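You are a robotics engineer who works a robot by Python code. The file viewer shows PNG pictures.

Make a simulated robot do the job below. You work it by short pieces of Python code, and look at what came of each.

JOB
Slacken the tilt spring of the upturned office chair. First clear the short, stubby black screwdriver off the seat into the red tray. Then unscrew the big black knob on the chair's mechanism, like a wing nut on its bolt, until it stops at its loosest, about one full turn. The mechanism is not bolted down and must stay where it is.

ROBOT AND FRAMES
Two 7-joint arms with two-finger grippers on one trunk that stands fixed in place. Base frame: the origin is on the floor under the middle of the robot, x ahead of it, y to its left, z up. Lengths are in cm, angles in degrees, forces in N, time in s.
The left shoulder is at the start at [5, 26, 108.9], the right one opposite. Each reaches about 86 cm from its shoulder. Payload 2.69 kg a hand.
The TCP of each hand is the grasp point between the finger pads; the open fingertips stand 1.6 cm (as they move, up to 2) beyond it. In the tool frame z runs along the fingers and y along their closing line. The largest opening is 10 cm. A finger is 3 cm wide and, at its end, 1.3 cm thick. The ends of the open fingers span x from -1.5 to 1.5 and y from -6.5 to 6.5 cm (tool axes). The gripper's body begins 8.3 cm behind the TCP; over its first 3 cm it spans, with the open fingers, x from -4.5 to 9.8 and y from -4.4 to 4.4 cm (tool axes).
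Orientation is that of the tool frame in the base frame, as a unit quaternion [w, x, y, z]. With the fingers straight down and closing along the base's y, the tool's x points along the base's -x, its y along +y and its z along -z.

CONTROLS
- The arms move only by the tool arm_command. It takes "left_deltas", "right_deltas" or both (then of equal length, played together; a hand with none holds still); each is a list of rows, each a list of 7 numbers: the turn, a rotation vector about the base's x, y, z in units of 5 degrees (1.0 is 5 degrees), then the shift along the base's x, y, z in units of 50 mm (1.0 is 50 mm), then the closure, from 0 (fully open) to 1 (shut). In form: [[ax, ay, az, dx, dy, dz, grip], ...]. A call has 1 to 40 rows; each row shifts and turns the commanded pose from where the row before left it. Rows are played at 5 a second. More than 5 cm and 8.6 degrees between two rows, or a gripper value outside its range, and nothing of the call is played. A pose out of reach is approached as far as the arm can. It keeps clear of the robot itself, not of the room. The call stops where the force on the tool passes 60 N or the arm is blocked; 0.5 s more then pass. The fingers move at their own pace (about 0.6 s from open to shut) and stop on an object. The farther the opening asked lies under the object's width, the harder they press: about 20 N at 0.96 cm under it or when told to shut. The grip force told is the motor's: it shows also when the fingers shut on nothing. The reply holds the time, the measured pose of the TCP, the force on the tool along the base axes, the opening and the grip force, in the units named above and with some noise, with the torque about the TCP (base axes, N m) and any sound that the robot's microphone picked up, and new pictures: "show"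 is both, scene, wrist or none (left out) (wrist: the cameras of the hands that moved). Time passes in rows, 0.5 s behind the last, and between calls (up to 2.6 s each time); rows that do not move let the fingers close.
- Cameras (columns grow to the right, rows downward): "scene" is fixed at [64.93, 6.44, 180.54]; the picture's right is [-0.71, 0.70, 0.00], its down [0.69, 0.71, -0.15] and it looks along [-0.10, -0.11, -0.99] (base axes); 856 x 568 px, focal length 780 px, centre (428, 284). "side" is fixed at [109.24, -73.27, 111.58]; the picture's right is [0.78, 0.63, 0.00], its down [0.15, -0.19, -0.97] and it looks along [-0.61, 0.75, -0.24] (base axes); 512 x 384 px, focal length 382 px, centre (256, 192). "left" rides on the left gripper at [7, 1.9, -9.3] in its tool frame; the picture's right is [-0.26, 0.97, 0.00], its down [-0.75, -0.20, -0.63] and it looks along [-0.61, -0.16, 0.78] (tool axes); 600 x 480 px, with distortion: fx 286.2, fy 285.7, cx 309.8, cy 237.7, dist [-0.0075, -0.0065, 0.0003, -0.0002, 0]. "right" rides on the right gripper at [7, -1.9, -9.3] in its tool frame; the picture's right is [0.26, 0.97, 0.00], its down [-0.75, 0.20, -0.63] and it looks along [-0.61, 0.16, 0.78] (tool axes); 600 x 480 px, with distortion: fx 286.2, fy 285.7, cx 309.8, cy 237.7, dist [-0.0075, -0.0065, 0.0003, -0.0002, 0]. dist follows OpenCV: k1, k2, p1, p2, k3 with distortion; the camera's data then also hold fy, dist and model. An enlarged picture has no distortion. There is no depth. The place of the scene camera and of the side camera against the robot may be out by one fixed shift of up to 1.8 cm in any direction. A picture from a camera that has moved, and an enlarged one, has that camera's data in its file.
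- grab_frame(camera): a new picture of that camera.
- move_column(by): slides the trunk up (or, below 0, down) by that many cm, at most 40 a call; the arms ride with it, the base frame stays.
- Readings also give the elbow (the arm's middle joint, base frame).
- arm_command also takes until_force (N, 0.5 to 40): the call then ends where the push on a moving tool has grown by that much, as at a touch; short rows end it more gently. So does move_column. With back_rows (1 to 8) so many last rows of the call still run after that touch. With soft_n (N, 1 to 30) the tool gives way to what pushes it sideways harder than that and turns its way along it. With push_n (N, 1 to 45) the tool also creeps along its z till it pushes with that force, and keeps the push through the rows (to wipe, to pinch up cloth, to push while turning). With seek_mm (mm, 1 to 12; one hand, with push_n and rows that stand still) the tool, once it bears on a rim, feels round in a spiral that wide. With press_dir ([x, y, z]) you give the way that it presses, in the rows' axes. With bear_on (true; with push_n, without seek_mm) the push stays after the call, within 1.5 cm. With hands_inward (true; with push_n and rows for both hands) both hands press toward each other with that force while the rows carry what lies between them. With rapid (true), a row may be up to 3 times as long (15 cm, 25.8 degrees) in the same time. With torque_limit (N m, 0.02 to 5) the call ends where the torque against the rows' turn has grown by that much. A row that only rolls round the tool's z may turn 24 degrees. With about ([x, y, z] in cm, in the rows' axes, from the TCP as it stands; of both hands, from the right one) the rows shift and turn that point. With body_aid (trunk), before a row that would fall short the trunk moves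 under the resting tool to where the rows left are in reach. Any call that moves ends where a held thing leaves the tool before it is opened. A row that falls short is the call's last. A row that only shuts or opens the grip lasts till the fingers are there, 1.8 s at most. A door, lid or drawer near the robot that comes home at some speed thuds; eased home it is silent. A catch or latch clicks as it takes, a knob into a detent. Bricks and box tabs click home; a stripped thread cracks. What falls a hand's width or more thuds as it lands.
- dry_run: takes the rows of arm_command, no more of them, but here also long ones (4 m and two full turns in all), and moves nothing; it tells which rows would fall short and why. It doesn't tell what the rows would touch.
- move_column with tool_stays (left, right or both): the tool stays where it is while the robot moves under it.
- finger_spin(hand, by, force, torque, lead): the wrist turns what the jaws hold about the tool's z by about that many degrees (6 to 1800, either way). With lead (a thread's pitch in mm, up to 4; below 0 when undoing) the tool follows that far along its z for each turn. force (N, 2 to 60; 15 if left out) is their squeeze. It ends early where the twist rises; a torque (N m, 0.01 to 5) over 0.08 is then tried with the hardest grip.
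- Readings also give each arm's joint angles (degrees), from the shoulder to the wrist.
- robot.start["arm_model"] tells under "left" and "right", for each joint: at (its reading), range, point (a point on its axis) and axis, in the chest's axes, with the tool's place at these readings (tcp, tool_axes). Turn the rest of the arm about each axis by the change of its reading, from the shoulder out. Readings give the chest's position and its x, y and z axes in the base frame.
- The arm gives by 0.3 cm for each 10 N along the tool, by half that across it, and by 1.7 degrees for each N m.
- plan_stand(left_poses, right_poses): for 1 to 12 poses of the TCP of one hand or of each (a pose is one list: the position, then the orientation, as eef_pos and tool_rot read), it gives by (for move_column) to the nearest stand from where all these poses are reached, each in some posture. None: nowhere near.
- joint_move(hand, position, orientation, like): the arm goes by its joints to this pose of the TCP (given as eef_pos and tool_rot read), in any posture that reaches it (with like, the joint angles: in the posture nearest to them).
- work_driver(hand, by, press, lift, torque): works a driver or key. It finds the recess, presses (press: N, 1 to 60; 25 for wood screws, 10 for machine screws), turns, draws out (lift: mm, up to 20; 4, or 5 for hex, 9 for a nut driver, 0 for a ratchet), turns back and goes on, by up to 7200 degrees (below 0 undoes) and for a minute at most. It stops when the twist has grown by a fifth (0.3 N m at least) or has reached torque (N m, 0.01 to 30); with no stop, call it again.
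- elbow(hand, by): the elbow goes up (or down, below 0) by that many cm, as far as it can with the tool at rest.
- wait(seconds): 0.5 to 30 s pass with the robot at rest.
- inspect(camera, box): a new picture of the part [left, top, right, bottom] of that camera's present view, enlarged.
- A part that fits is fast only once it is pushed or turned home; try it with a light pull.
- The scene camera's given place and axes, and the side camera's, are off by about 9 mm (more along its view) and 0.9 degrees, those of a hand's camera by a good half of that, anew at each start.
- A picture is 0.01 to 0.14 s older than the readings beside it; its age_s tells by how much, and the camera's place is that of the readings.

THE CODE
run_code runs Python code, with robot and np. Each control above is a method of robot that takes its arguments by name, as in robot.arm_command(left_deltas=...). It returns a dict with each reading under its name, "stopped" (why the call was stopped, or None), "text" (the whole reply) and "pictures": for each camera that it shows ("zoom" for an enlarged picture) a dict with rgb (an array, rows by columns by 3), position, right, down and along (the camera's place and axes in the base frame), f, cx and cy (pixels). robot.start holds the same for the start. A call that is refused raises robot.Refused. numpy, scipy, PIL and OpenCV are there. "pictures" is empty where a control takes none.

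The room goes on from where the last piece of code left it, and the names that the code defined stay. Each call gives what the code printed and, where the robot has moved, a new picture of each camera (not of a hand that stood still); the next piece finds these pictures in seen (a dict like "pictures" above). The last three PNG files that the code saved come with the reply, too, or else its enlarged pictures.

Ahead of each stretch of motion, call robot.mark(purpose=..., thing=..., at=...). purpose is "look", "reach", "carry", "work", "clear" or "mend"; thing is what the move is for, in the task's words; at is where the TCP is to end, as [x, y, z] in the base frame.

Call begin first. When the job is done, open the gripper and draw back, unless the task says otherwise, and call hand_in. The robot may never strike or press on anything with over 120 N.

Request:
begin()

```text
The code runs in /workdir/runs/start0.
t: 0.0
left_eef_pos: [49.64, 13.03, 118.35]
left_tool_rot: [0.0, 0.0, 1.0, 0.0]
left_ft_force: [-0.5, -0.3, 0.1]
left_torque: [0.0, -0.02, 0.03]
left_gripper_width: 10.0
left_grip_force: 0.0
left_joint angles: [119.3, 20.9, -82.3, 70.7, -68.2, 115.2, -123.4]
left_elbow: [32.51, 35.88, 124.39]
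right_eef_pos: [53.83, -20.87, 117.36]
right_tool_rot: [0.0, 0.0, 1.0, 0.0]
right_ft_force: [-0.4, -0.4, -0.5]
right_torque: [-0.01, 0.0, 0.0]
right_gripper_width: 10.0
right_grip_force: 0.0
right_joint angles: [119.0, 26.6, -86.7, 64.8, -72.1, 115.2, -136.9]
right_elbow: [31.49, -38.93, 123.99]
trunk travel left (down, up): [-14.7, 17.6]
chest position: [-0.02, 0.09, 108.81]
chest axes: [[1.0, 0.0, 0.0], [0.0, 1.0, 0.0], [0.0, 0.0, 1.0]]
at 0 s; pictures: scene, right, left, side
```

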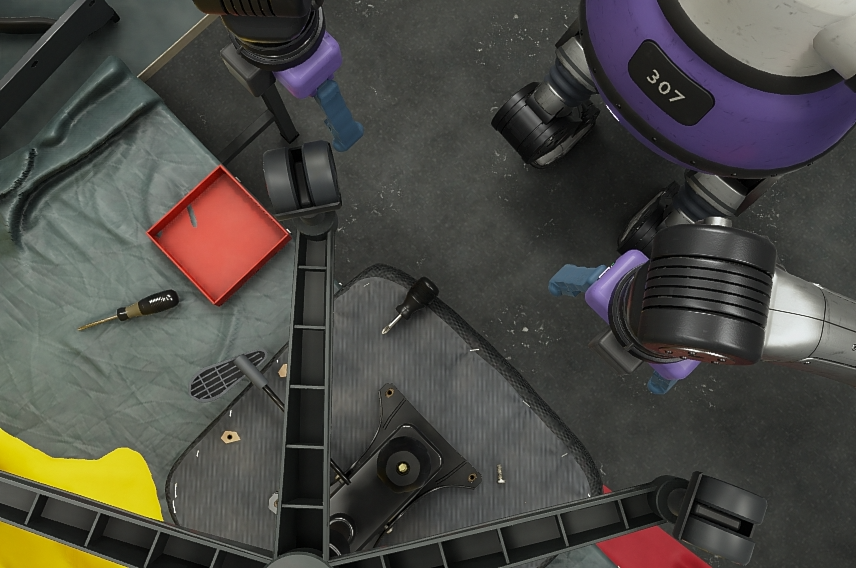

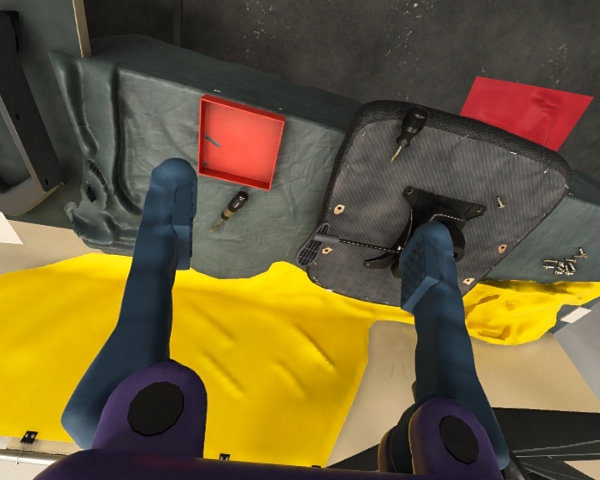

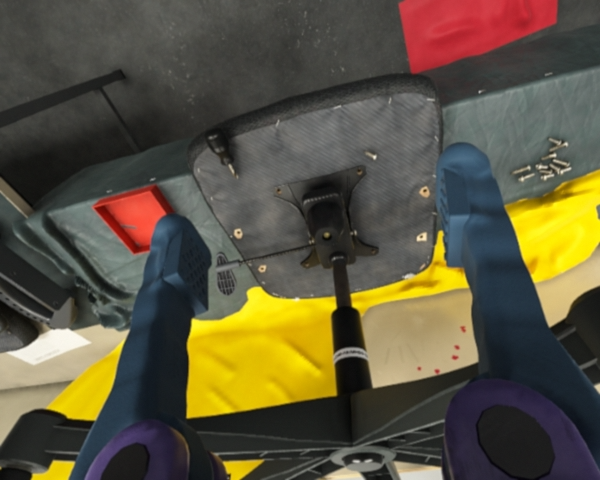

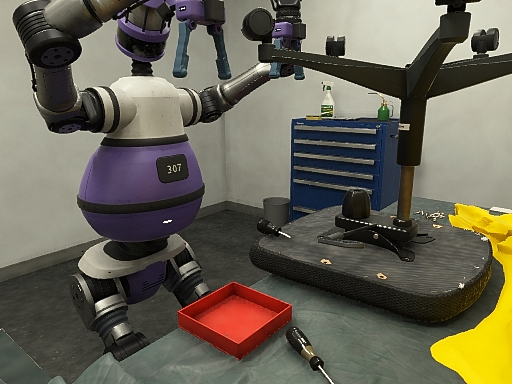

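```python
from PIL import Image
import json
print(robot.start.keys())
for k,v in robot.start['pictures'].items():
    print(k, {a:b for a,b in v.items() if a!='rgb'})
print(robot.start['arm_model'])
P0=robot.start['pictures']
def save(p,name): Image.fromarray(np.array(p['rgb'],dtype=np.uint8)).save(name)
z1=robot.inspect(camera='scene',box=[330,250,530,400])['pictures']['zoom']; save(z1,'z1.png')
z2=robot.inspect(camera='scene',box=[300,380,530,560])['pictures']['zoom']; save(z2,'z2.png')
z3=robot.inspect(camera='side',box=[240,160,440,310])['pictures']['zoom']; save(z3,'z3.png')
for z in (z1,z2,z3): print(z['rgb'].shape,{a:b for a,b in z.items() if a!='rgb'})
```

```text
dict_keys(['stopped', 'text', 't', 'left_eef_pos', 'left_tool_rot', 'left_ft_force', 'left_torque', 'left_gripper_width', 'left_grip_force', 'left_joint angles', 'left_elbow', 'right_eef_pos', 'right_tool_rot', 'right_ft_force', 'right_torque', 'right_gripper_width', 'right_grip_force', 'right_joint angles', 'right_elbow', 'trunk travel left (down, up)', 'chest position', 'chest axes', 'pictures', 'arm_model'])
scene {'position': array([ 64.93,   6.44, 180.54]), 'right': array([-0.7149,  0.6993,  0.    ]), 'down': array([ 0.6914,  0.7068, -0.15  ]), 'along': array([-0.1049, -0.1072, -0.9887]), 'f': 780.3, 'cx': 428.0, 'cy': 284.0, 'age_s': 0.039}
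right {'position': array([ 46.81, -22.56, 126.59]), 'right': array([-2.576e-01,  9.663e-01,  8.000e-04]), 'down': array([0.7509, 0.1996, 0.6296]), 'along': array([ 0.6081,  0.1628, -0.777 ]), 'f': 286.2, 'cx': 309.8, 'cy': 237.7, 'fy': 285.7, 'dist': array([-0.0075, -0.0065,  0.0003, -0.0002,  0.    ]), 'model': 'radial', 'age_s': 0.047}
left {'position': array([ 42.64,  14.9 , 127.64]), 'right': array([2.565e-01, 9.665e-01, 1.000e-04]), 'down': array([ 0.7505, -0.1993,  0.6301]), 'along': array([ 0.609 , -0.1615, -0.7765]), 'f': 286.2, 'cx': 309.8, 'cy': 237.7, 'fy': 285.7, 'dist': array([-0.0075, -0.0065,  0.0003, -0.0002,  0.    ]), 'model': 'radial', 'age_s': 0.041}
side {'position': array([109.24, -73.27, 111.58]), 'right': array([0.7782, 0.628 , 0.    ]), 'down': array([ 0.153 , -0.1896, -0.9699]), 'along': array([-0.609 ,  0.7548, -0.2436]), 'f': 381.9, 'cx': 256.0, 'cy': 192.0, 'age_s': 0.027}
{'left': {'at': [119.32, 20.9, -82.27, 70.68, -68.24, 115.16, -123.37], 'range': [[-66.0, 170.0], [-23.0, 147.0], [-147.0, 147.0], [2.0, 144.0], [-164.0, 164.0], [-115.0, 115.0], [-172.0, 172.0]], 'point': [[5.0, 19.14, 0.0], [5.0, 26.0, 0.0], [13.06, 29.53, 4.53], [32.36, 35.92, 15.68], [38.84, 29.47, 20.7], [49.68, 13.03, 29.96], [49.69, 13.03, 24.46]], 'axis': [[0.0, -1.0, 0.0], [-0.4897, 0.0, 0.8719], [-0.8145, -0.3567, -0.4575], [0.5271, -0.1256, -0.8405], [-0.4982, 0.7556, -0.4253], [0.8348, 0.5505, 0.0001], [-0.0002, 0.0001, 1.0]], 'slides': [False, False, False, False, False, False, False], 'tcp': [49.69, 13.03, 9.46], 'tool_axes': [[-1.0, -0.0005, -0.0002], [-0.0005, 1.0, -0.0001], [0.0002, -0.0001, -1.0]]}, 'right': {'at': [118.97, 26.58, -86.72, 64.81, -72.07, 115.16, -136.94], 'range': [[-66.0, 170.0], [-23.0, 147.0], [-147.0, 147.0], [2.0, 144.0], [-164.0, 164.0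], [-115.0, 115.0], [-172.0, 172.0]], 'point': [[5.0, -19.14, 0.0], [5.0, -26.0, 0.0], [12.75, -30.43, 4.29], [31.55, -38.98, 14.83], [39.43, -34.23, 19.74], [53.82, -20.79, 29.0], [53.83, -20.79, 23.5]], 'axis': [[0.0, -1.0, 0.0], [0.4843, 0.0, -0.8749], [0.7824, -0.4474, 0.4331], [-0.5059, -0.0512, 0.8611], [0.6616, 0.6175, 0.4254], [-0.6824, 0.731, 0.0], [0.0002, 0.0002, -1.0]], 'slides': [False, False, False, False, False, False, False], 'tcp': [53.83, -20.78, 8.5], 'tool_axes': [[-1.0, 0.0005, -0.0002], [0.0005, 1.0, 0.0002], [0.0002, 0.0002, -1.0]]}}
(568, 856, 3) {'position': array([ 64.93,   6.44, 180.54]), 'right': array([-0.7149,  0.6993,  0.    ]), 'down': array([ 0.6914,  0.7068, -0.15  ]), 'along': array([-0.1049, -0.1072, -0.9887]), 'f': 2954.7, 'cx': 420.4, 'cy': 128.7, 'age_s': 0.039}
(568, 856, 3) {'position': array([ 64.93,   6.44, 180.54]), 'right': array([-0.7149,  0.6993,  0.    ]), 'down': array([ 0.6914,  0.7068, -0.15  ]), 'along': array([-0.1049, -0.1072, -0.9887]), 'f': 2462.2, 'cx': 469.0, 'cy': -302.9, 'age_s': 0.039}
(384, 512, 3) {'position': array([109.24, -73.27, 111.58]), 'right': array([0.7782, 0.628 , 0.    ]), 'down': array([ 0.153 , -0.1896, -0.9699]), 'along': array([-0.609 ,  0.7548, -0.2436]), 'f': 977.6, 'cx': 41.0, 'cy': 81.9, 'age_s': 0.027}
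at 0 s; pictures: z1.png, z2.png, z3.png
```

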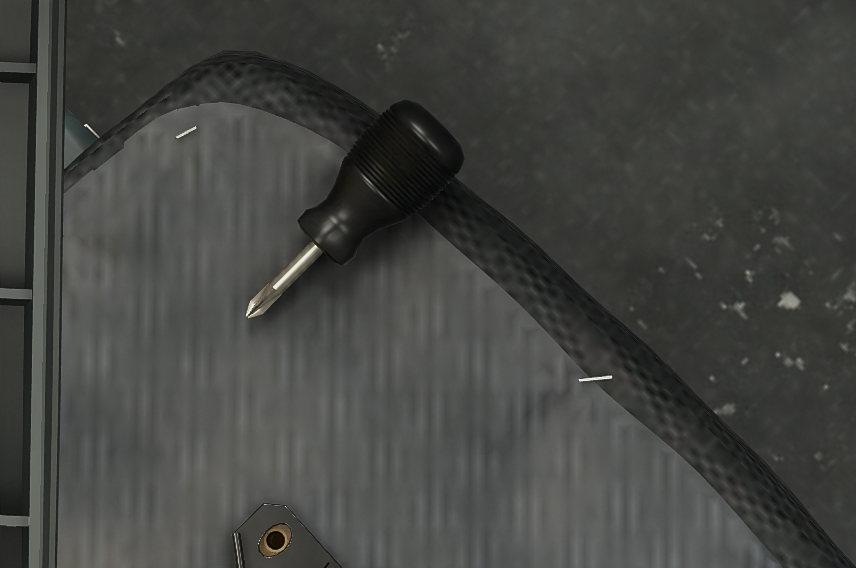

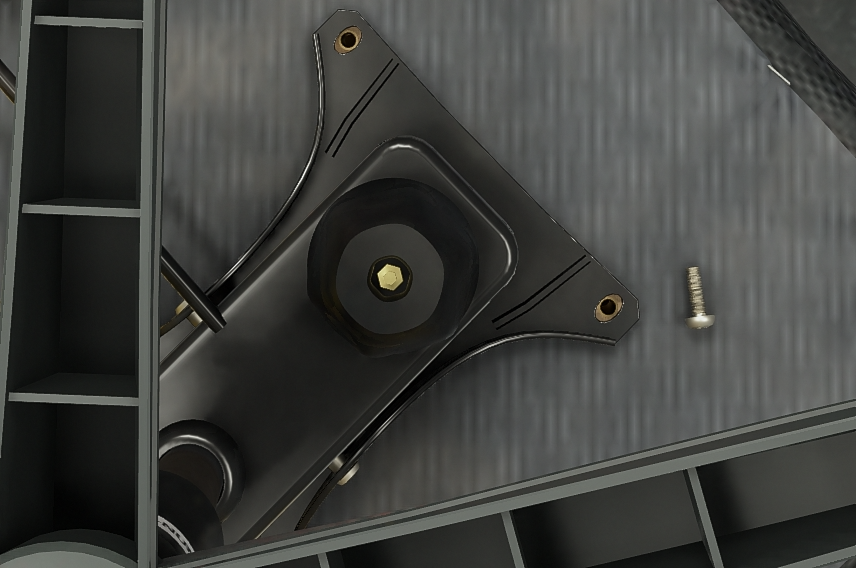

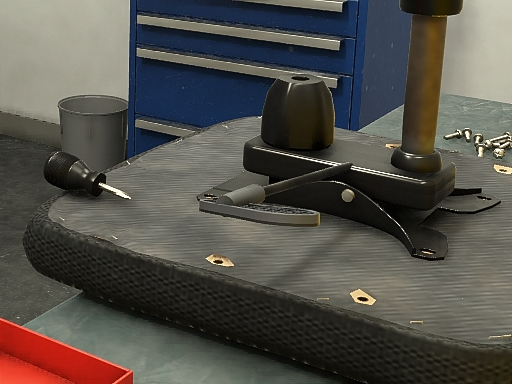

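```python
z4=robot.inspect(camera='side',box=[320,175,400,235])['pictures']['zoom']; save(z4,'z4.png')
z5=robot.inspect(camera='left',box=[260,150,400,275])['pictures']['zoom']; save(z5,'z5.png')
z6=robot.inspect(camera='right',box=[360,90,520,230])['pictures']['zoom']; save(z6,'z6.png')
for z in (z4,z5,z6): print(z['rgb'].shape,{a:b for a,b in z.items() if a!='rgb'})
```

```text
(384, 512, 3) {'position': array([109.24, -73.27, 111.58]), 'right': array([0.7782, 0.628 , 0.    ]), 'down': array([ 0.153 , -0.1896, -0.9699]), 'along': array([-0.609 ,  0.7548, -0.2436]), 'f': 2443.9, 'cx': -409.6, 'cy': 108.8, 'age_s': 0.027}
(479, 600, 3) {'position': array([ 42.64,  14.9 , 127.64]), 'right': array([2.565e-01, 9.665e-01, 1.000e-04]), 'down': array([ 0.7505, -0.1993,  0.6301]), 'along': array([ 0.609 , -0.1615, -0.7765]), 'f': 1092.5, 'cx': 222.6, 'cy': 335.9, 'age_s': 0.041}
(479, 600, 3) {'position': array([ 46.81, -22.56, 126.59]), 'right': array([-2.576e-01,  9.663e-01,  8.000e-04]), 'down': array([0.7509, 0.1996, 0.6296]), 'along': array([ 0.6081,  0.1628, -0.777 ]), 'f': 964.7, 'cx': -143.1, 'cy': 504.6, 'age_s': 0.047}
at 0 s; pictures: z4.png, z5.png, z6.png
```

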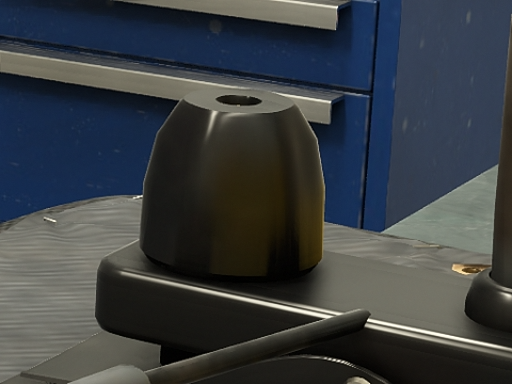

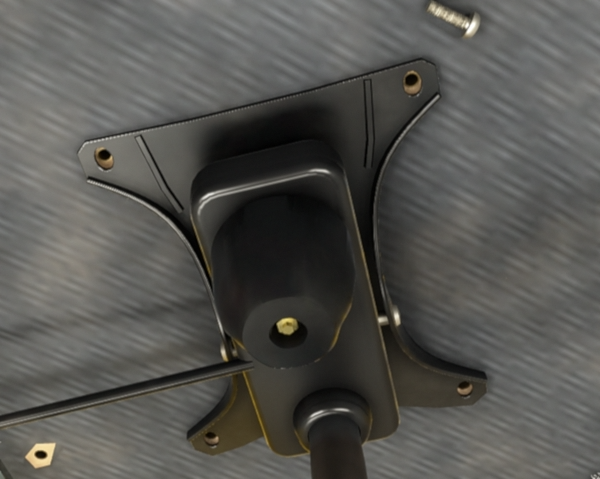

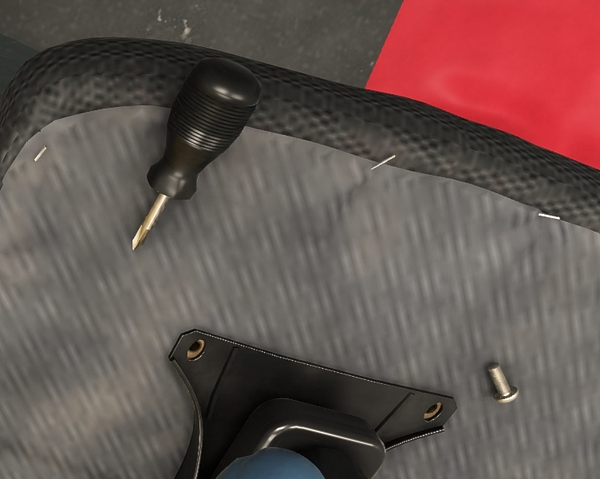

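```python
import cv2
def ray(p,uv):
    u,v=uv
    if 'dist' in p:
        K=np.array([[p['f'],0,p['cx']],[0,p.get('fy',p['f']),p['cy']],[0,0,1]])
        xy=cv2.undistortPoints(np.array([[[u,v]]],dtype=float),K,np.array(p['dist']))[0,0]
    else: xy=[(u-p['cx'])/p['f'],(v-p['cy'])/p['f']]
    d=xy[0]*np.array(p['right'])+xy[1]*np.array(p['down'])+np.array(p['along'])
    return np.array(p['position'],float),d/np.linalg.norm(d)
def tri(*obs):
    A=np.zeros((3,3));b=np.zeros(3);R=[]
    for p,uv in obs:
        o,d=ray(p,uv);M=np.eye(3)-np.outer(d,d);A+=M;b+=M@o;R.append((o,M))
    X=np.linalg.solve(A,b)
    return X.round(2),[round(float(np.linalg.norm(M@(X-o))),2) for o,M in R]
def atz(p,uv,z):
    o,d=ray(p,uv);return (o+d*(z-o[2])/d[2]).round(2)
def proj(p,X):
    d=np.array(X)-p['position'];x,y,z=d@p['right'],d@p['down'],d@p['along']
    x/=z;y/=z
    if 'dist' in p:
        k1,k2,p1,p2,k3=p['dist'];r2=x*x+y*y;s=1+k1*r2+k2*r2*r2
        x,y=x*s+2*p1*x*y+p2*(r2+2*x*x),y*s+p1*(r2+2*y*y)+2*p2*x*y
    return np.array([p['f']*x+p['cx'],p.get('fy',p['f'])*y+p['cy']]).round(1)
S,SD,L,R_=P0['scene'],P0['side'],P0['left'],P0['right']
print('holeR', tri((z5,(104,157)),(z6,(196,349))), tri((z2,(348,40)),(z3,(212,196))), tri((z5,(104,157)),(z6,(196,349)),(z2,(348,40)),(z3,(212,196))))
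print('holeL', tri((z5,(413,81)),(z6,(433,411))), tri((z5,(413,81)),(z6,(433,411)),(z2,(608,307))))
print('tip', tri((z1,(248,317)),(z3,(131,198))), tri((z6,(133,250)),(L,(238,178))),tri((z1,(248,317)),(z3,(131,198)),(z6,(133,250)),(L,(238,178))))
print('neck', tri((z1,(319,246)),(z3,(101,186))),tri((z1,(319,246)),(z3,(101,186)),(z6,(165,194))))
print('butt', tri((z1,(436,122)),(z3,(48,165)),(z6,(228,72))))
print('knob top', tri((z2,(390,279)),(z4,(238,100))),tri((z2,(390,279)),(z4,(238,100)),(z5,(289,332))))
z7=robot.inspect(camera='left',box=[180,110,280,190])['pictures']['zoom']; save(z7,'z7.png')
z8=robot.inspect(camera='side',box=[245,205,305,250])['pictures']['zoom']; save(z8,'z8.png')
z9=robot.inspect(camera='side',box=[220,0,512,200])['pictures']['zoom']; save(z9,'z9.png')
```

```text
holeR (array([67.59,  2.26, 80.12]), [0.18, 0.18]) (array([67.95,  2.32, 79.48]), [0.41, 0.41]) (array([67.89,  2.32, 79.59]), [0.28, 0.26, 0.36, 0.48])
holeL (array([67.87, 17.71, 79.61]), [0.3, 0.3]) (array([67.57, 17.3 , 80.12]), [0.45, 0.37, 0.36])
tip (array([63.24, -3.78, 79.98]), [0.28, 0.28]) (array([62.9 , -3.82, 80.76]), [0.24, 0.24]) (array([63.19, -3.8 , 80.12]), [0.21, 0.37, 0.31, 0.38])
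neck (array([59.87, -3.77, 80.35]), [0.32, 0.32]) (array([59.96, -3.67, 80.51]), [0.44, 0.26, 0.3])
butt (array([54.05, -3.86, 81.32]), [0.31, 0.19, 0.32])
knob top (array([72.47,  9.9 , 89.85]), [0.36, 0.36]) (array([72.53,  9.91, 89.95]), [0.43, 0.29, 0.17])
at 0 s; pictures: z7.png, z8.png, z9.png
```

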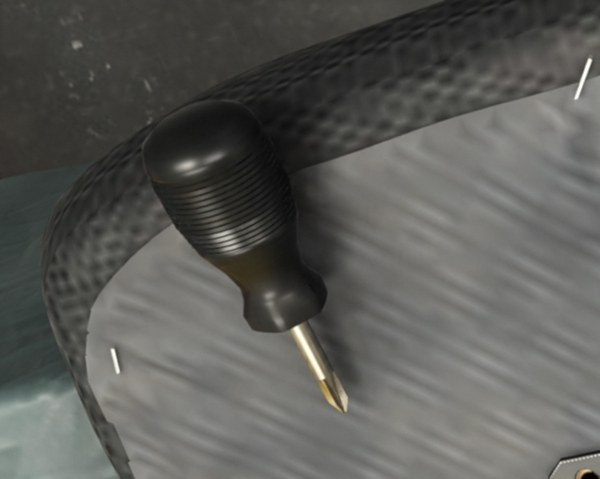

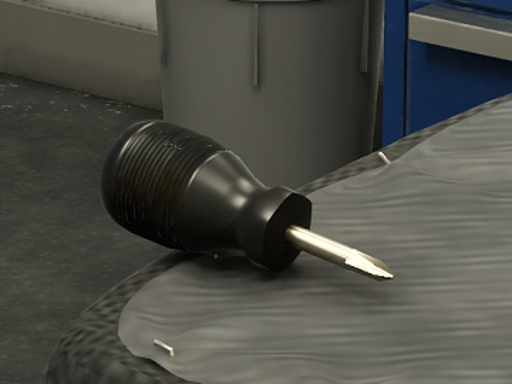

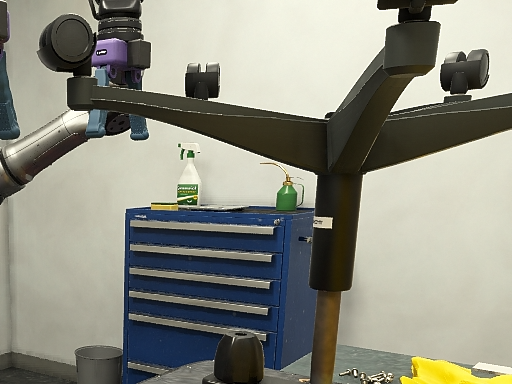

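```python
z10=robot.inspect(camera='scene',box=[130,120,370,320])['pictures']['zoom']; save(z10,'z10.png')
z11=robot.inspect(camera='side',box=[165,265,325,384])['pictures']['zoom']; save(z11,'z11.png')
z12=robot.inspect(camera='right',box=[170,80,330,240])['pictures']['zoom']; save(z12,'z12.png')
```

```text
at 0 s; pictures: z10.png, z11.png, z12.png
```

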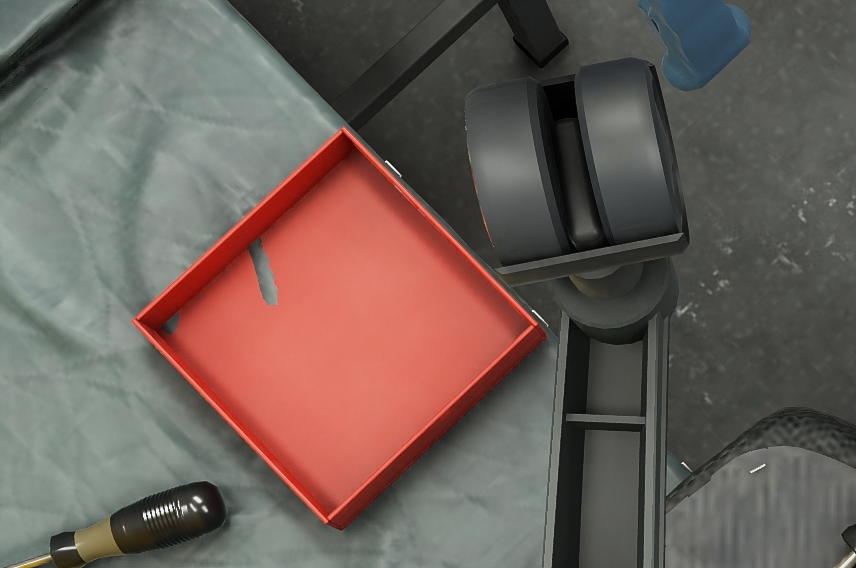

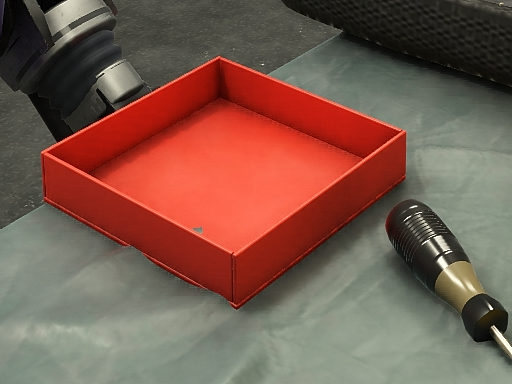

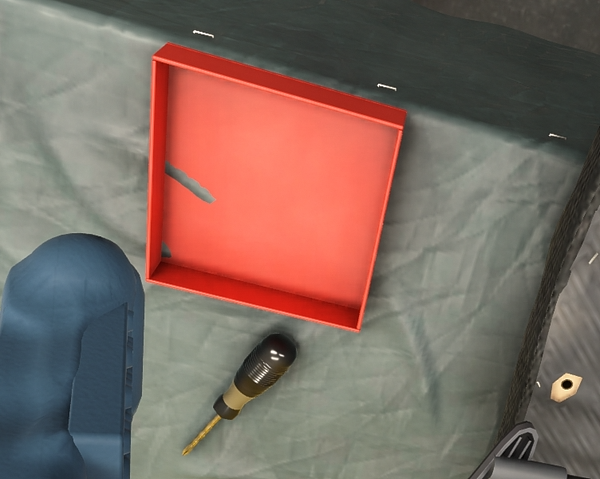

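```python
from scipy.optimize import least_squares
from scipy.spatial.transform import Rotation as Rot
obs={
'holeR':[('L',z5,(104,157)),('R',z6,(196,349)),('S',z2,(348,40)),('D',z3,(212,196))],
'holeL':[('L',z5,(413,81)),('R',z6,(433,411)),('S',z2,(608,307))],
'tip':[('S',z1,(248,317)),('D',z8,(393,276)),('R',z6,(133,250)),('L',z7,(345,413))],
'neck':[('S',z1,(321,244)),('D',z8,(290,233)),('R',z6,(167,188))],
'ktop':[('S',z2,(390,279)),('D',z4,(238,100)),('L',z5,(289,332))],
'staple':[('S',z1,(186,132)),('D',z8,(164,346)),('R',z6,(40,153)),('L',z7,(115,360))],
'staple2':[('S',z1,(595,378)),('R',z6,(384,162)),('L',z7,(583,79))],
'screwhead':[('S',z2,(701,321)),('R',z6,(506,395)),('L',z5,(472,25))],
'tA':[('S',z10,(344,129)),('D',z11,(42,153)),('R',z12,(153,58))],
'tB':[('S',z10,(538,323)),('D',z11,(219,57)),('R',z12,(403,127))],
'tC':[('S',z10,(329,524)),('D',z11,(405,131)),('R',z12,(360,331))],
'tD':[('S',z10,(134,321)),('D',z11,(234,254)),('R',z12,(147,281))],
}
cams=['S','D','L','R']; names=list(obs)
def corr(p,c):
    q=dict(p);Rm=Rot.from_rotvec(np.radians(c[3:])).as_matrix()
    q['position']=np.array(p['position'])+c[:3]
    for k in('right','down','along'):q[k]=Rm@np.array(p[k])
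    return q
def projf(p,X):
    d=np.array(X)-p['position'];z=d@p['along']
    return np.array([p['f']*(d@p['right'])/z+p['cx'],p['f']*(d@p['down'])/z+p['cy']]),z
def res(x):
    C=x[:24].reshape(4,6);X=x[24:].reshape(-1,3);r=[]
    for i,n in enumerate(names):
        for c,p,uv in obs[n]:
            u,z=projf(corr(p,C[cams.index(c)]),X[i]); r+=list((u-uv)/p['f']*z/0.06)
    sg=np.array([[.7]*3+[.55]*3]*2+[[.3]*3+[.3]*3]*2)
    return np.r_[r,(C/sg).ravel()]
x0=np.r_[np.zeros(24),np.concatenate([tri(*[(p,uv) for c,p,uv in obs[n]])[0] for n in names])]
sol=least_squares(res,x0);C=sol.x[:24].reshape(4,6);X=sol.x[24:].reshape(-1,3)
print(sol.cost);print(C.round(2))
for n,x in zip(names,X):print(n,x.round(2))
cS=lambda p:corr(p,C[0]);cD=lambda p:corr(p,C[1]);cL=lambda p:corr(p,C[2]);cR=lambda p:corr(p,C[3])
print('butt', tri((cS(z1),(437,121)),(cD(z8),(118,168))))
print('tray floor',tri((cS(z10),(352,149)),(cR(z12),(168,66))), tri((cD(z11),(405,178)),(cS(z10),(340,530))))
print('caster1 post',tri((cS(z10),(614,290)),(cD(z9),(81,78))))
print('caster1 wheel',tri((cS(z10),(575,170)),(cD(z9),(66,42))))
print('caster2 post',tri((cS(S),(672,497)),(cD(z9),(200,99))))
print('caster2 wheel',tri((cS(S),(725,517)),(cD(z9),(202,80))))
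print('hub',tri((cL(L),(358,459)),(cD(z9),(340,115))))
print('col base',tri((cL(z5),(334,420)),(cD(z3),(417,155))))
# knob profile
kt=X[names.index('ktop')]
p=cD(z4)
for uv in [(183,97),(294,104),(158,130),(315,135),(144,180),(325,185),(140,245),(322,255),(232,280)]:
    o,d=ray(p,uv);n=kt-o;n[2]=0;n/=np.linalg.norm(n);t=((kt-o)@n)/(d@n);Q=o+t*d
    print(uv,round((Q-kt)@np.array([n[1],-n[0],0]),2),round(Q[2],2))
```

```text
19.584892938312045
[[ 0.05 -0.41  1.41  0.44  0.19 -0.41]
 [ 0.02  0.78  0.25  0.02  0.74  0.57]
 [ 0.34 -0.13 -0.68  0.25 -0.13 -0.37]
 [-0.35  0.06  0.37 -0.14  0.02  0.4 ]]
holeR [67.3   2.46 80.41]
holeL [67.3  17.47 80.4 ]
tip [62.67 -3.65 81.  ]
neck [59.18 -3.62 81.43]
ktop [71.95  9.99 90.77]
staple [59.64 -9.83 80.18]
staple2 [55.6   6.26 80.38]
screwhead [65.07 20.39 80.85]
tA [ 62.19 -36.48  77.22]
tB [ 62.13 -22.74  77.27]
tC [ 75.81 -22.69  77.16]
tD [ 75.82 -36.49  77.2 ]
butt (array([53.33, -3.79, 82.15]), [0.09, 0.09])
tray floor (array([ 62.61, -35.83,  76.45]), [0.08, 0.08]) (array([ 75.94, -22.83,  74.43]), [0.0, 0.0])
caster1 post (array([ 60.92,  -9.89, 122.14]), [0.38, 0.38])
caster1 wheel (array([ 59.91, -11.75, 125.8 ]), [0.06, 0.06])
caster2 post (array([ 56.9 ,  24.09, 122.81]), [0.03, 0.03])
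caster2 wheel (array([ 55.7 ,  26.68, 125.89]), [0.05, 0.05])
hub (array([ 82.66,   9.65, 118.01]), [0.12, 0.12])
col base (array([82.82, 10.25, 85.4 ]), [0.11, 0.11])
(183, 97) -1.99 90.77
(294, 104) 1.97 90.71
(158, 130) -2.83 89.46
(315, 135) 2.77 89.59
(144, 180) -3.26 87.51
(325, 185) 3.23 87.72
(140, 245) -3.3 84.97
(322, 255) 3.28 85.04
(232, 280) 0.12 83.84
at 0 s; pictures: none, as the robot has not moved
```

```python
from scipy.interpolate import PchipInterpolator, CubicSpline
def q2R(q): return Rot.from_quat([q[1],q[2],q[3],q[0]])
def R2q(R): 
    q=R.as_quat(); return [float(q[3]),float(q[0]),float(q[1]),float(q[2])]
DOWN=q2R([0,0,1,0])
def ori(tilt,yaw): return Rot.from_euler('z',yaw,degrees=True)*Rot.from_euler('y',-tilt,degrees=True)*DOWN
def ease(n,a=0.25):
    t=(np.arange(n)+.5)/n; v=np.minimum(1,np.minimum(t,1-t)/a); return np.r_[0,np.cumsum(v)/v.sum()]
def rows_from(P,Rs,G):
    return [[*map(float,np.degrees((Rs[i]*Rs[i-1].inv()).as_rotvec())/5),*map(float,(P[i]-P[i-1])/5),float(np.clip(G[i],0,1))] for i in range(1,len(P))]
def path(W,n,a=0.25):
    # W: rows of x,y,z,tilt,yaw,grip
    W=np.array(W,float);d=np.sqrt((np.diff(W[:,:3],axis=0)**2).sum(1)+((np.diff(W[:,3:5],axis=0)*0.35)**2).sum(1))+1e-6
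    s=np.r_[0,np.cumsum(d)]/d.sum();Q=PchipInterpolator(s,W)(ease(n,a))
    return rows_from(Q[:,:3],[ori(*q[3:5]) for q in Q],Q[:,5]),Q
rows,Q=path([[53.83,-20.87,117.36,0,0,0],[51,-21,107,0,0,.2],[50.5,-18,96,0,0,.35],[53,-9,90.5,0,0,.35],[55.3,-3.7,88,0,0,.35]],16)
print(Q.round(1))
d=robot.dry_run(right_deltas=rows);print(d)
for tilt in (25,35,45):
    for yaw in (-75,-65,-55,-13,30,40,50):
        r=robot.plan_stand(left_poses=[[72,10,87.5]+R2q(ori(tilt,yaw))]);print(tilt,yaw,r['text'][:150].replace('\n',' '))
za=robot.inspect(camera='side',box=[150,0,330,100])['pictures']['zoom']; save(za,'za.png')
zb=robot.inspect(camera='scene',box=[520,200,800,410])['pictures']['zoom']; save(zb,'zb.png')
zc=robot.inspect(camera='scene',box=[180,0,420,240])['pictures']['zoom']; save(zc,'zc.png')
```

```text
[[ 5.380e+01 -2.090e+01  1.174e+02  0.000e+00  0.000e+00  0.000e+00]
 [ 5.370e+01 -2.090e+01  1.170e+02  0.000e+00  0.000e+00  0.000e+00]
 [ 5.320e+01 -2.090e+01  1.158e+02  0.000e+00  0.000e+00  0.000e+00]
 [ 5.250e+01 -2.100e+01  1.138e+02  0.000e+00  0.000e+00  1.000e-01]
 [ 5.170e+01 -2.100e+01  1.110e+02  0.000e+00  0.000e+00  1.000e-01]
 [ 5.110e+01 -2.100e+01  1.079e+02  0.000e+00  0.000e+00  2.000e-01]
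 [ 5.080e+01 -2.080e+01  1.046e+02  0.000e+00  0.000e+00  2.000e-01]
 [ 5.060e+01 -2.010e+01  1.012e+02  0.000e+00  0.000e+00  3.000e-01]
 [ 5.050e+01 -1.900e+01  9.800e+01  0.000e+00  0.000e+00  3.000e-01]
 [ 5.050e+01 -1.760e+01  9.550e+01  0.000e+00  0.000e+00  4.000e-01]
 [ 5.100e+01 -1.530e+01  9.360e+01  0.000e+00  0.000e+00  4.000e-01]
 [ 5.190e+01 -1.230e+01  9.210e+01  0.000e+00  0.000e+00  4.000e-01]
 [ 5.290e+01 -9.200e+00  9.060e+01  0.000e+00  0.000e+00  4.000e-01]
 [ 5.390e+01 -6.800e+00  8.940e+01  0.000e+00  0.000e+00  4.000e-01]
 [ 5.460e+01 -5.100e+00  8.860e+01  0.000e+00  0.000e+00  4.000e-01]
 [ 5.510e+01 -4.000e+00  8.810e+01  0.000e+00  0.000e+00  4.000e-01]
 [ 5.530e+01 -3.700e+00  8.800e+01  0.000e+00  0.000e+00  4.000e-01]]
{'stopped': None, 'text': 'every row is in reach', 'every row is in reach': '', 'pictures': {}}
25 -75 by: None
25 -65 by: None
25 -55 by: None
25 -13 by: 0.0
25 30 by: None
25 40 by: None
25 50 by: None
35 -75 by: None
35 -65 by: None
35 -55 by: 0.0
35 -13 by: 0.0
35 30 by: 0.0
35 40 by: None
35 50 by: None
45 -75 by: None
45 -65 by: 0.0
45 -55 by: 0.0
45 -13 by: 0.0
45 30 by: 0.0
45 40 by: 0.0
45 50 by: None
at 0 s; pictures: scene, side, za.png, zb.png, zc.png
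```

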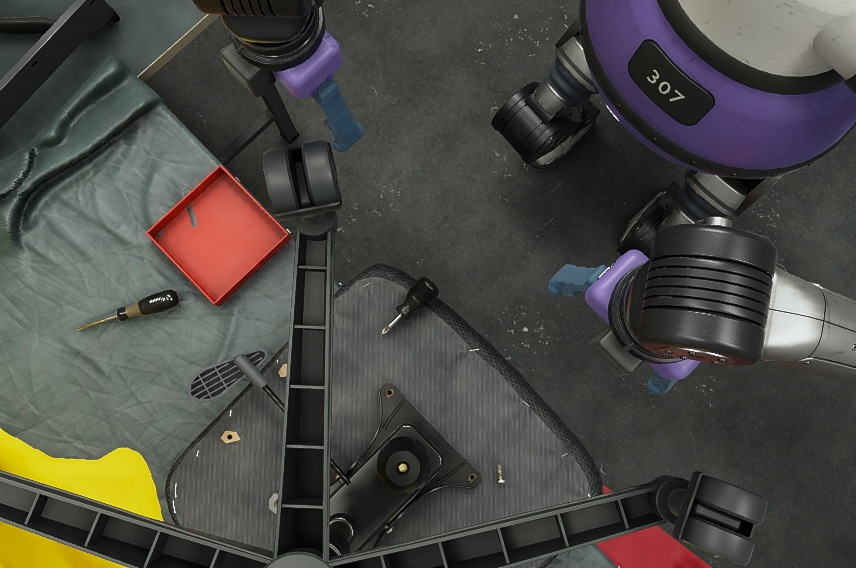

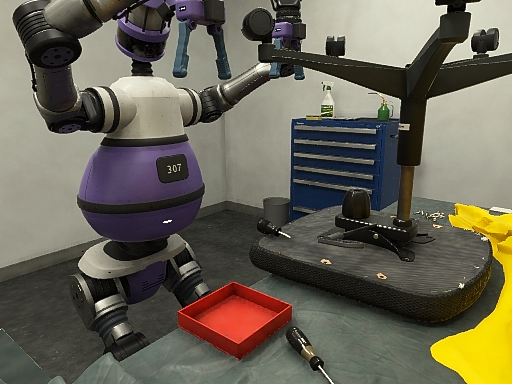

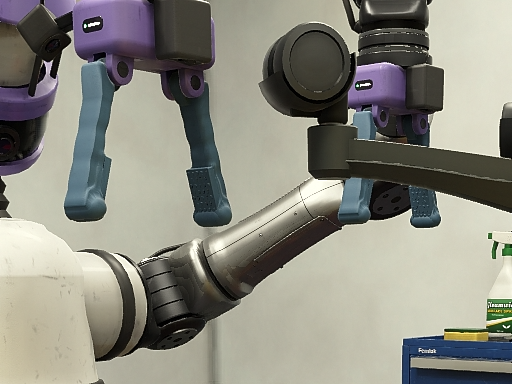

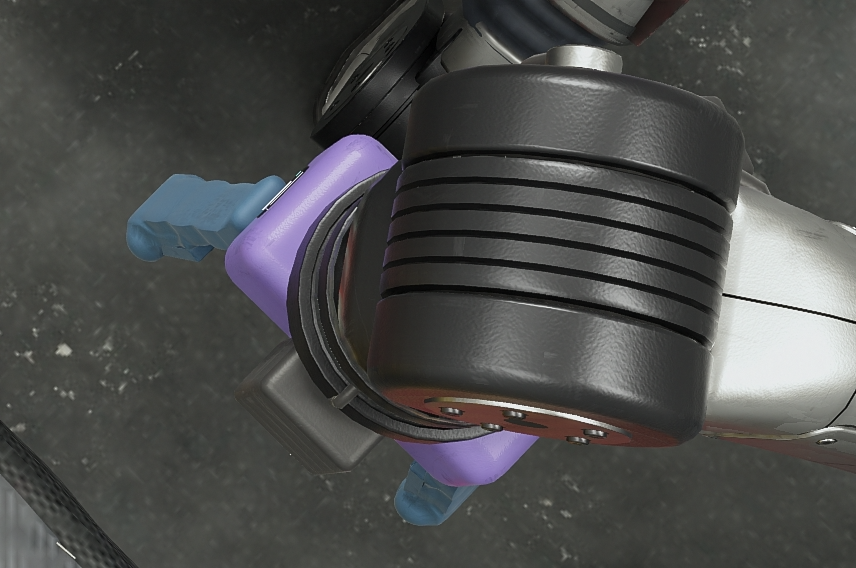

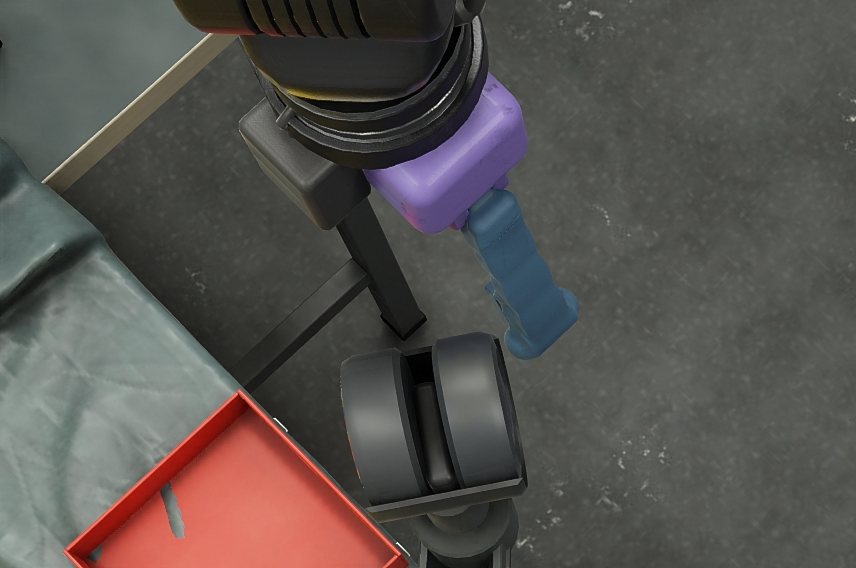

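```python
np.set_printoptions(suppress=True,linewidth=160)
rows,Q=path([[53.83,-20.87,117.36,0,0,0],[51,-20.3,107,0,0,.2],[50.6,-16.5,96.5,0,0,.35],[53,-8.7,90.7,0,0,.35],[55.3,-3.7,87.5,0,0,.35]],16)
robot.mark(purpose='reach',thing='stubby black screwdriver',at=[55.3,-3.7,82.6])
r=robot.arm_command(right_deltas=rows,show='wrist');print(r['text'])
R1=r['pictures']['right']
y1=robot.inspect(camera='right',box=[180,40,400,260])['pictures']['zoom']; save(y1,'y1.png')
y2=robot.inspect(camera='side',box=[220,160,330,250])['pictures']['zoom']; save(y2,'y2.png')
```

```text
t: 3.7
left_eef_pos: [49.63, 13.02, 118.36]
left_tool_rot: [0.0, 0.0, 1.0, 0.0]
left_ft_force: [-1.0, -0.1, -0.3]
left_torque: [-0.04, 0.02, -0.02]
left_gripper_width: 10.0
left_grip_force: 0.2
left_joint angles: [119.3, 20.9, -82.3, 70.8, -68.3, 115.1, -123.3]
left_elbow: [32.29, 35.69, 124.36]
right_eef_pos: [55.22, -3.46, 87.56]
right_tool_rot: [0.0, 0.001, 1.0, -0.001]
right_ft_force: [0.6, -0.7, 0.8]
right_torque: [0.02, 0.01, 0.02]
right_gripper_width: 6.35
right_grip_force: 0.1
right_joint angles: [96.6, 10.4, -102.2, 71.7, -80.4, 81.7, -119.9]
right_elbow: [37.52, -29.89, 112.25]
right joints allow a turn about the tool's z of: [310.0, -50.0]
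trunk travel left (down, up): [-14.7, 17.6]
chest position: [-0.02, -0.01, 108.97]
chest axes: [[1.0, 0.0, 0.0], [0.0, 1.0, 0.0], [0.0, 0.0, 1.0]]
at 4 s; pictures: scene, right, side, y1.png, y2.png
```

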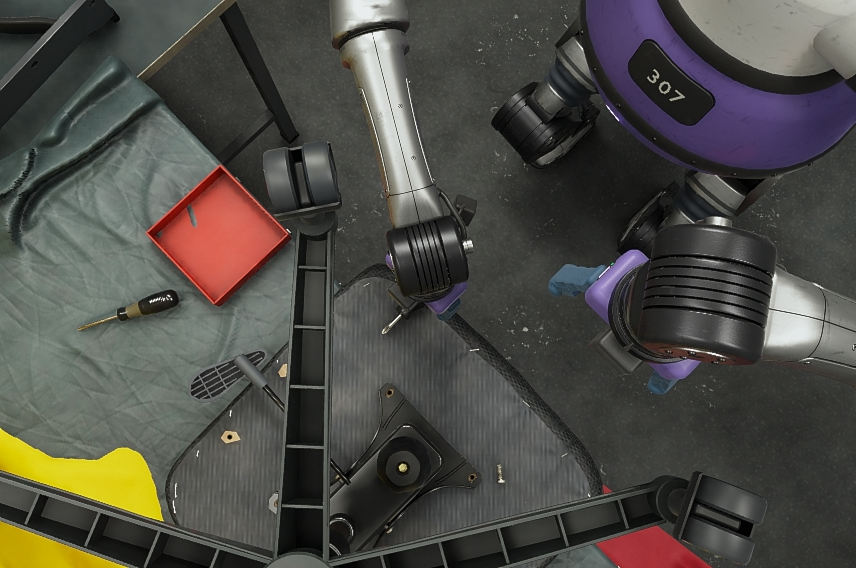

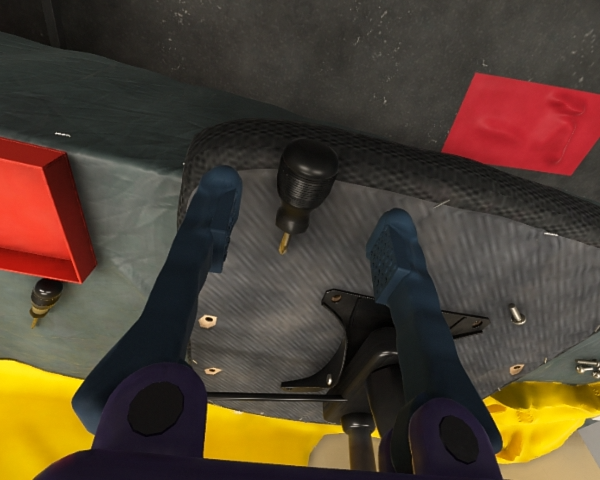

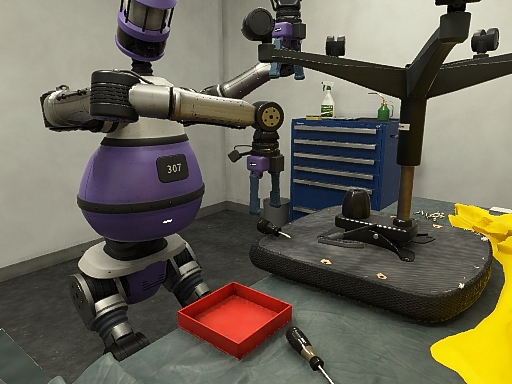

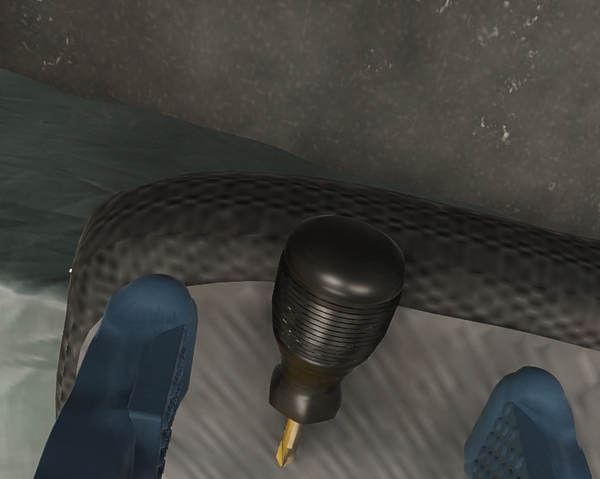

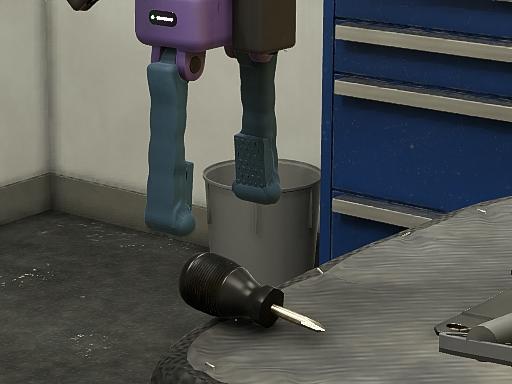

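```python
y3=robot.inspect(camera='right',box=[260,180,540,400])['pictures']['zoom']; save(y3,'y3.png')
print({a:b for a,b in y3.items() if a!='rgb'}); print(y1['position'],R1['position'])
for n in ['holeR','holeL','tip','staple2','screwhead']: print(n,proj(cR(y3),X[names.index(n)]))
print(proj(cR(y1),X[names.index('tip')]))
T=np.array(r['right_eef_pos'])
for s in(-1,1): print(proj(cD(y2),T+[0,s*3.85,-1.85]), proj(cR(y1),T+[0,s*3.85,-1.85]))
T0=np.array(robot.start['right_eef_pos']);TL=np.array(robot.start['left_eef_pos'])
for s in(-1,1): print(proj(cD(za),T0+[0,s*5.8,-1.6]), proj(cD(za),TL+[0,s*5.8,-1.6]),proj(cS(zb),TL+[0,s*5.8,-1.0]),proj(cS(zc),T0+[0,s*5.8,-1.0]))
```

```text
{'position': array([48.19, -5.52, 96.75]), 'right': array([-0.2556,  0.9667, -0.0018]), 'down': array([0.7508, 0.1996, 0.6297]), 'along': array([ 0.6091,  0.1596, -0.7769]), 'f': 605.8, 'cx': 105.6, 'cy': 126.7, 'age_s': 0.027}
[48.19 -5.52 96.75] [48.19 -5.52 96.75]
holeR [165.9 259.2]
holeL [468.3 313.6]
tip [ 47.7 164.3]
staple2 [393.8  56. ]
screwhead [560.1 304.6]
[284.1 468.7]
[174.4 236.8] [169.3 334.8]
[259.1 205.7] [504.7 411.7]
[ 81.7 220.2] [353.9 224.7] [163.  216.1] [314.9 109.7]
[211.5 226.3] [426.4 228.8] [437.6 483.5] [529.2 321.1]
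at 4 s; pictures: y3.png
```

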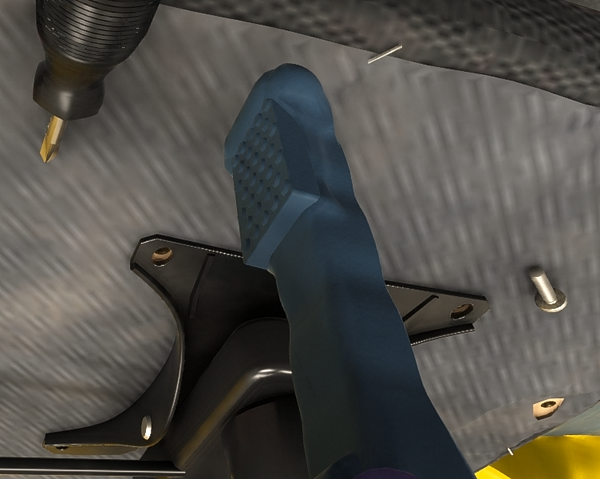

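```python
def corr(p,c):
    # error in the camera's own axes
    q=dict(p);B=np.array([p['right'],p['down'],p['along']],float).T
    Bn=B@Rot.from_rotvec(np.radians(c[3:])).as_matrix()
    q['position']=np.array(p['position'])+B@c[:3]
    q['right'],q['down'],q['along']=Bn.T
    return q
for n,uv in {'holeR':(162,256),'holeL':(462,311),'tip':(46,163),'staple2':(385,54),'screwhead':(551,301)}.items(): obs[n].append(('R',y3,uv))
obs['tC'].append(('R',robot.inspect(camera='right',box=[0,120,200,330])['pictures']['zoom'],None))
p=obs['tC'][-1][1]; o,d=ray(R1,(80,283)); obs['tC'][-1]=('R',p,tuple(projf(p,o+30*d)[0]))
known=[('D',y2,(170,232),T+[0,-3.85,-1.85]),('D',y2,(256,202),T+[0,3.85,-1.85]),
('D',za,(85,221),T0+[0,-5.8,-1.6]),('D',za,(212,226),T0+[0,5.8,-1.6]),('D',za,(354,224),TL+[0,-5.8,-1.6]),('D',za,(425,228),TL+[0,5.8,-1.6])]
def BA():
    global C,X,names
    names=list(obs)
    def res(x):
        C=x[:24].reshape(4,6);X=x[24:].reshape(-1,3);r=[]
        for i,n in enumerate(names):
            for c,p,uv in obs[n]:
                u,z=projf(corr(p,C[cams.index(c)]),X[i]); r+=list((u-uv)/p['f']*z/0.06)
        for c,p,uv,Y in known:
            u,z=projf(corr(p,C[cams.index(c)]),Y); r+=list((u-uv)/p['f']*z/0.15)
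        sg=np.array([[.6,.6,1.0]+[.55]*3]*2+[[.3,.3,.5]+[.3]*3]*2)
        return np.r_[r,(C/sg).ravel()]
    x0=np.r_[np.zeros(24),np.concatenate([tri(*[(p,uv) for c,p,uv in obs[n]])[0] for n in names])]
    sol=least_squares(res,x0);C=sol.x[:24].reshape(4,6);X=sol.x[24:].reshape(-1,3)
    print(sol.cost);print(C.round(2))
    for n,x in zip(names,X):print(n,x.round(2))
BA()
print('butt', tri((cS(z1),(437,121)),(cD(z8),(118,168)),(cR(y1),(347,245))))
print('mid', tri((cS(z1),(402,161)),(cD(z8),(166,183)),(cR(y1),(338,292))))
```

```text
21.936322042664273
[[-0.1  -0.37 -1.56 -0.16  0.13  0.49]
 [ 0.26 -0.64  0.04  0.2  -0.47  0.32]
 [-0.08  0.03  1.04 -0.15 -0.14  0.39]
 [ 0.11  0.19 -0.49  0.02 -0.21 -0.59]]
holeR [67.66  2.19 80.3 ]
holeL [67.7  17.24 80.19]
tip [63.02 -3.91 80.93]
neck [59.52 -3.9  81.34]
ktop [72.3   9.77 90.7 ]
staple [ 59.98 -10.12  80.11]
staple2 [55.95  6.01 80.2 ]
screwhead [65.49 20.18 80.55]
tA [ 62.52 -36.89  77.28]
tB [ 62.47 -23.09  77.26]
tC [ 76.17 -23.11  77.25]
tD [ 76.17 -36.92  77.32]
butt (array([53.78, -4.02, 82.16]), [0.05, 0.21, 0.22])
mid (array([55.4 , -3.88, 81.92]), [0.14, 0.18, 0.11])
at 4 s; pictures: 045_zoom.png
```

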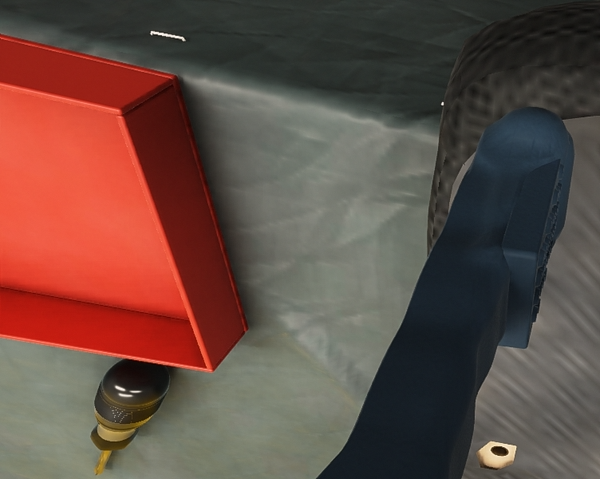

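```python
def st(r,h): print(r['stopped'],'|',{k[len(h)+1:]:r[k] for k in r if k.startswith(h+'_')}, [ (k,r[k]) for k in r if 'sound' in k])
rows,Q=path([[55.3,-3.65,87.5,0,0,.35],[55.55,-3.9,82.55,0,0,.4]],7)
robot.mark(purpose='reach',thing='stubby black screwdriver',at=[55.5,-3.9,82.6])
r=robot.arm_command(right_deltas=rows,until_force=6);st(r,'right')
if not r['stopped']:
    r=robot.arm_command(right_deltas=[[0]*6+[g] for g in (.55,.65,.82)]);st(r,'right')
y2=robot.inspect(camera='side',box=[220,170,330,260])['pictures']['zoom']; save(y2,'y2b.png')
```

```text
None | {'eef_pos': [55.58, -3.84, 82.59], 'tool_rot': [0.0, 0.001, 1.0, -0.001], 'ft_force': [1.0, 0.3, -0.7], 'torque': [0.01, -0.03, -0.01], 'gripper_width': 6.08, 'grip_force': 0.0, 'joint angles': [93.0, 9.7, -105.6, 70.3, -82.0, 76.9, -120.6], 'elbow': [37.8, -29.64, 110.03]} []
None | {'eef_pos': [55.57, -3.83, 82.58], 'tool_rot': [0.0, 0.001, 1.0, -0.001], 'ft_force': [0.4, -0.5, 0.1], 'mean force': [0.36, 0.02, -0.14], 'torque': [0.0, -0.01, 0.01], 'gripper_width': 3.39, 'grip_force': 19.7, 'joint angles': [93.0, 9.7, -105.6, 70.3, -82.0, 76.9, -120.6], 'elbow': [37.8, -29.64, 110.03]} []
at 8 s; pictures: scene, right, side, y2b.png
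```

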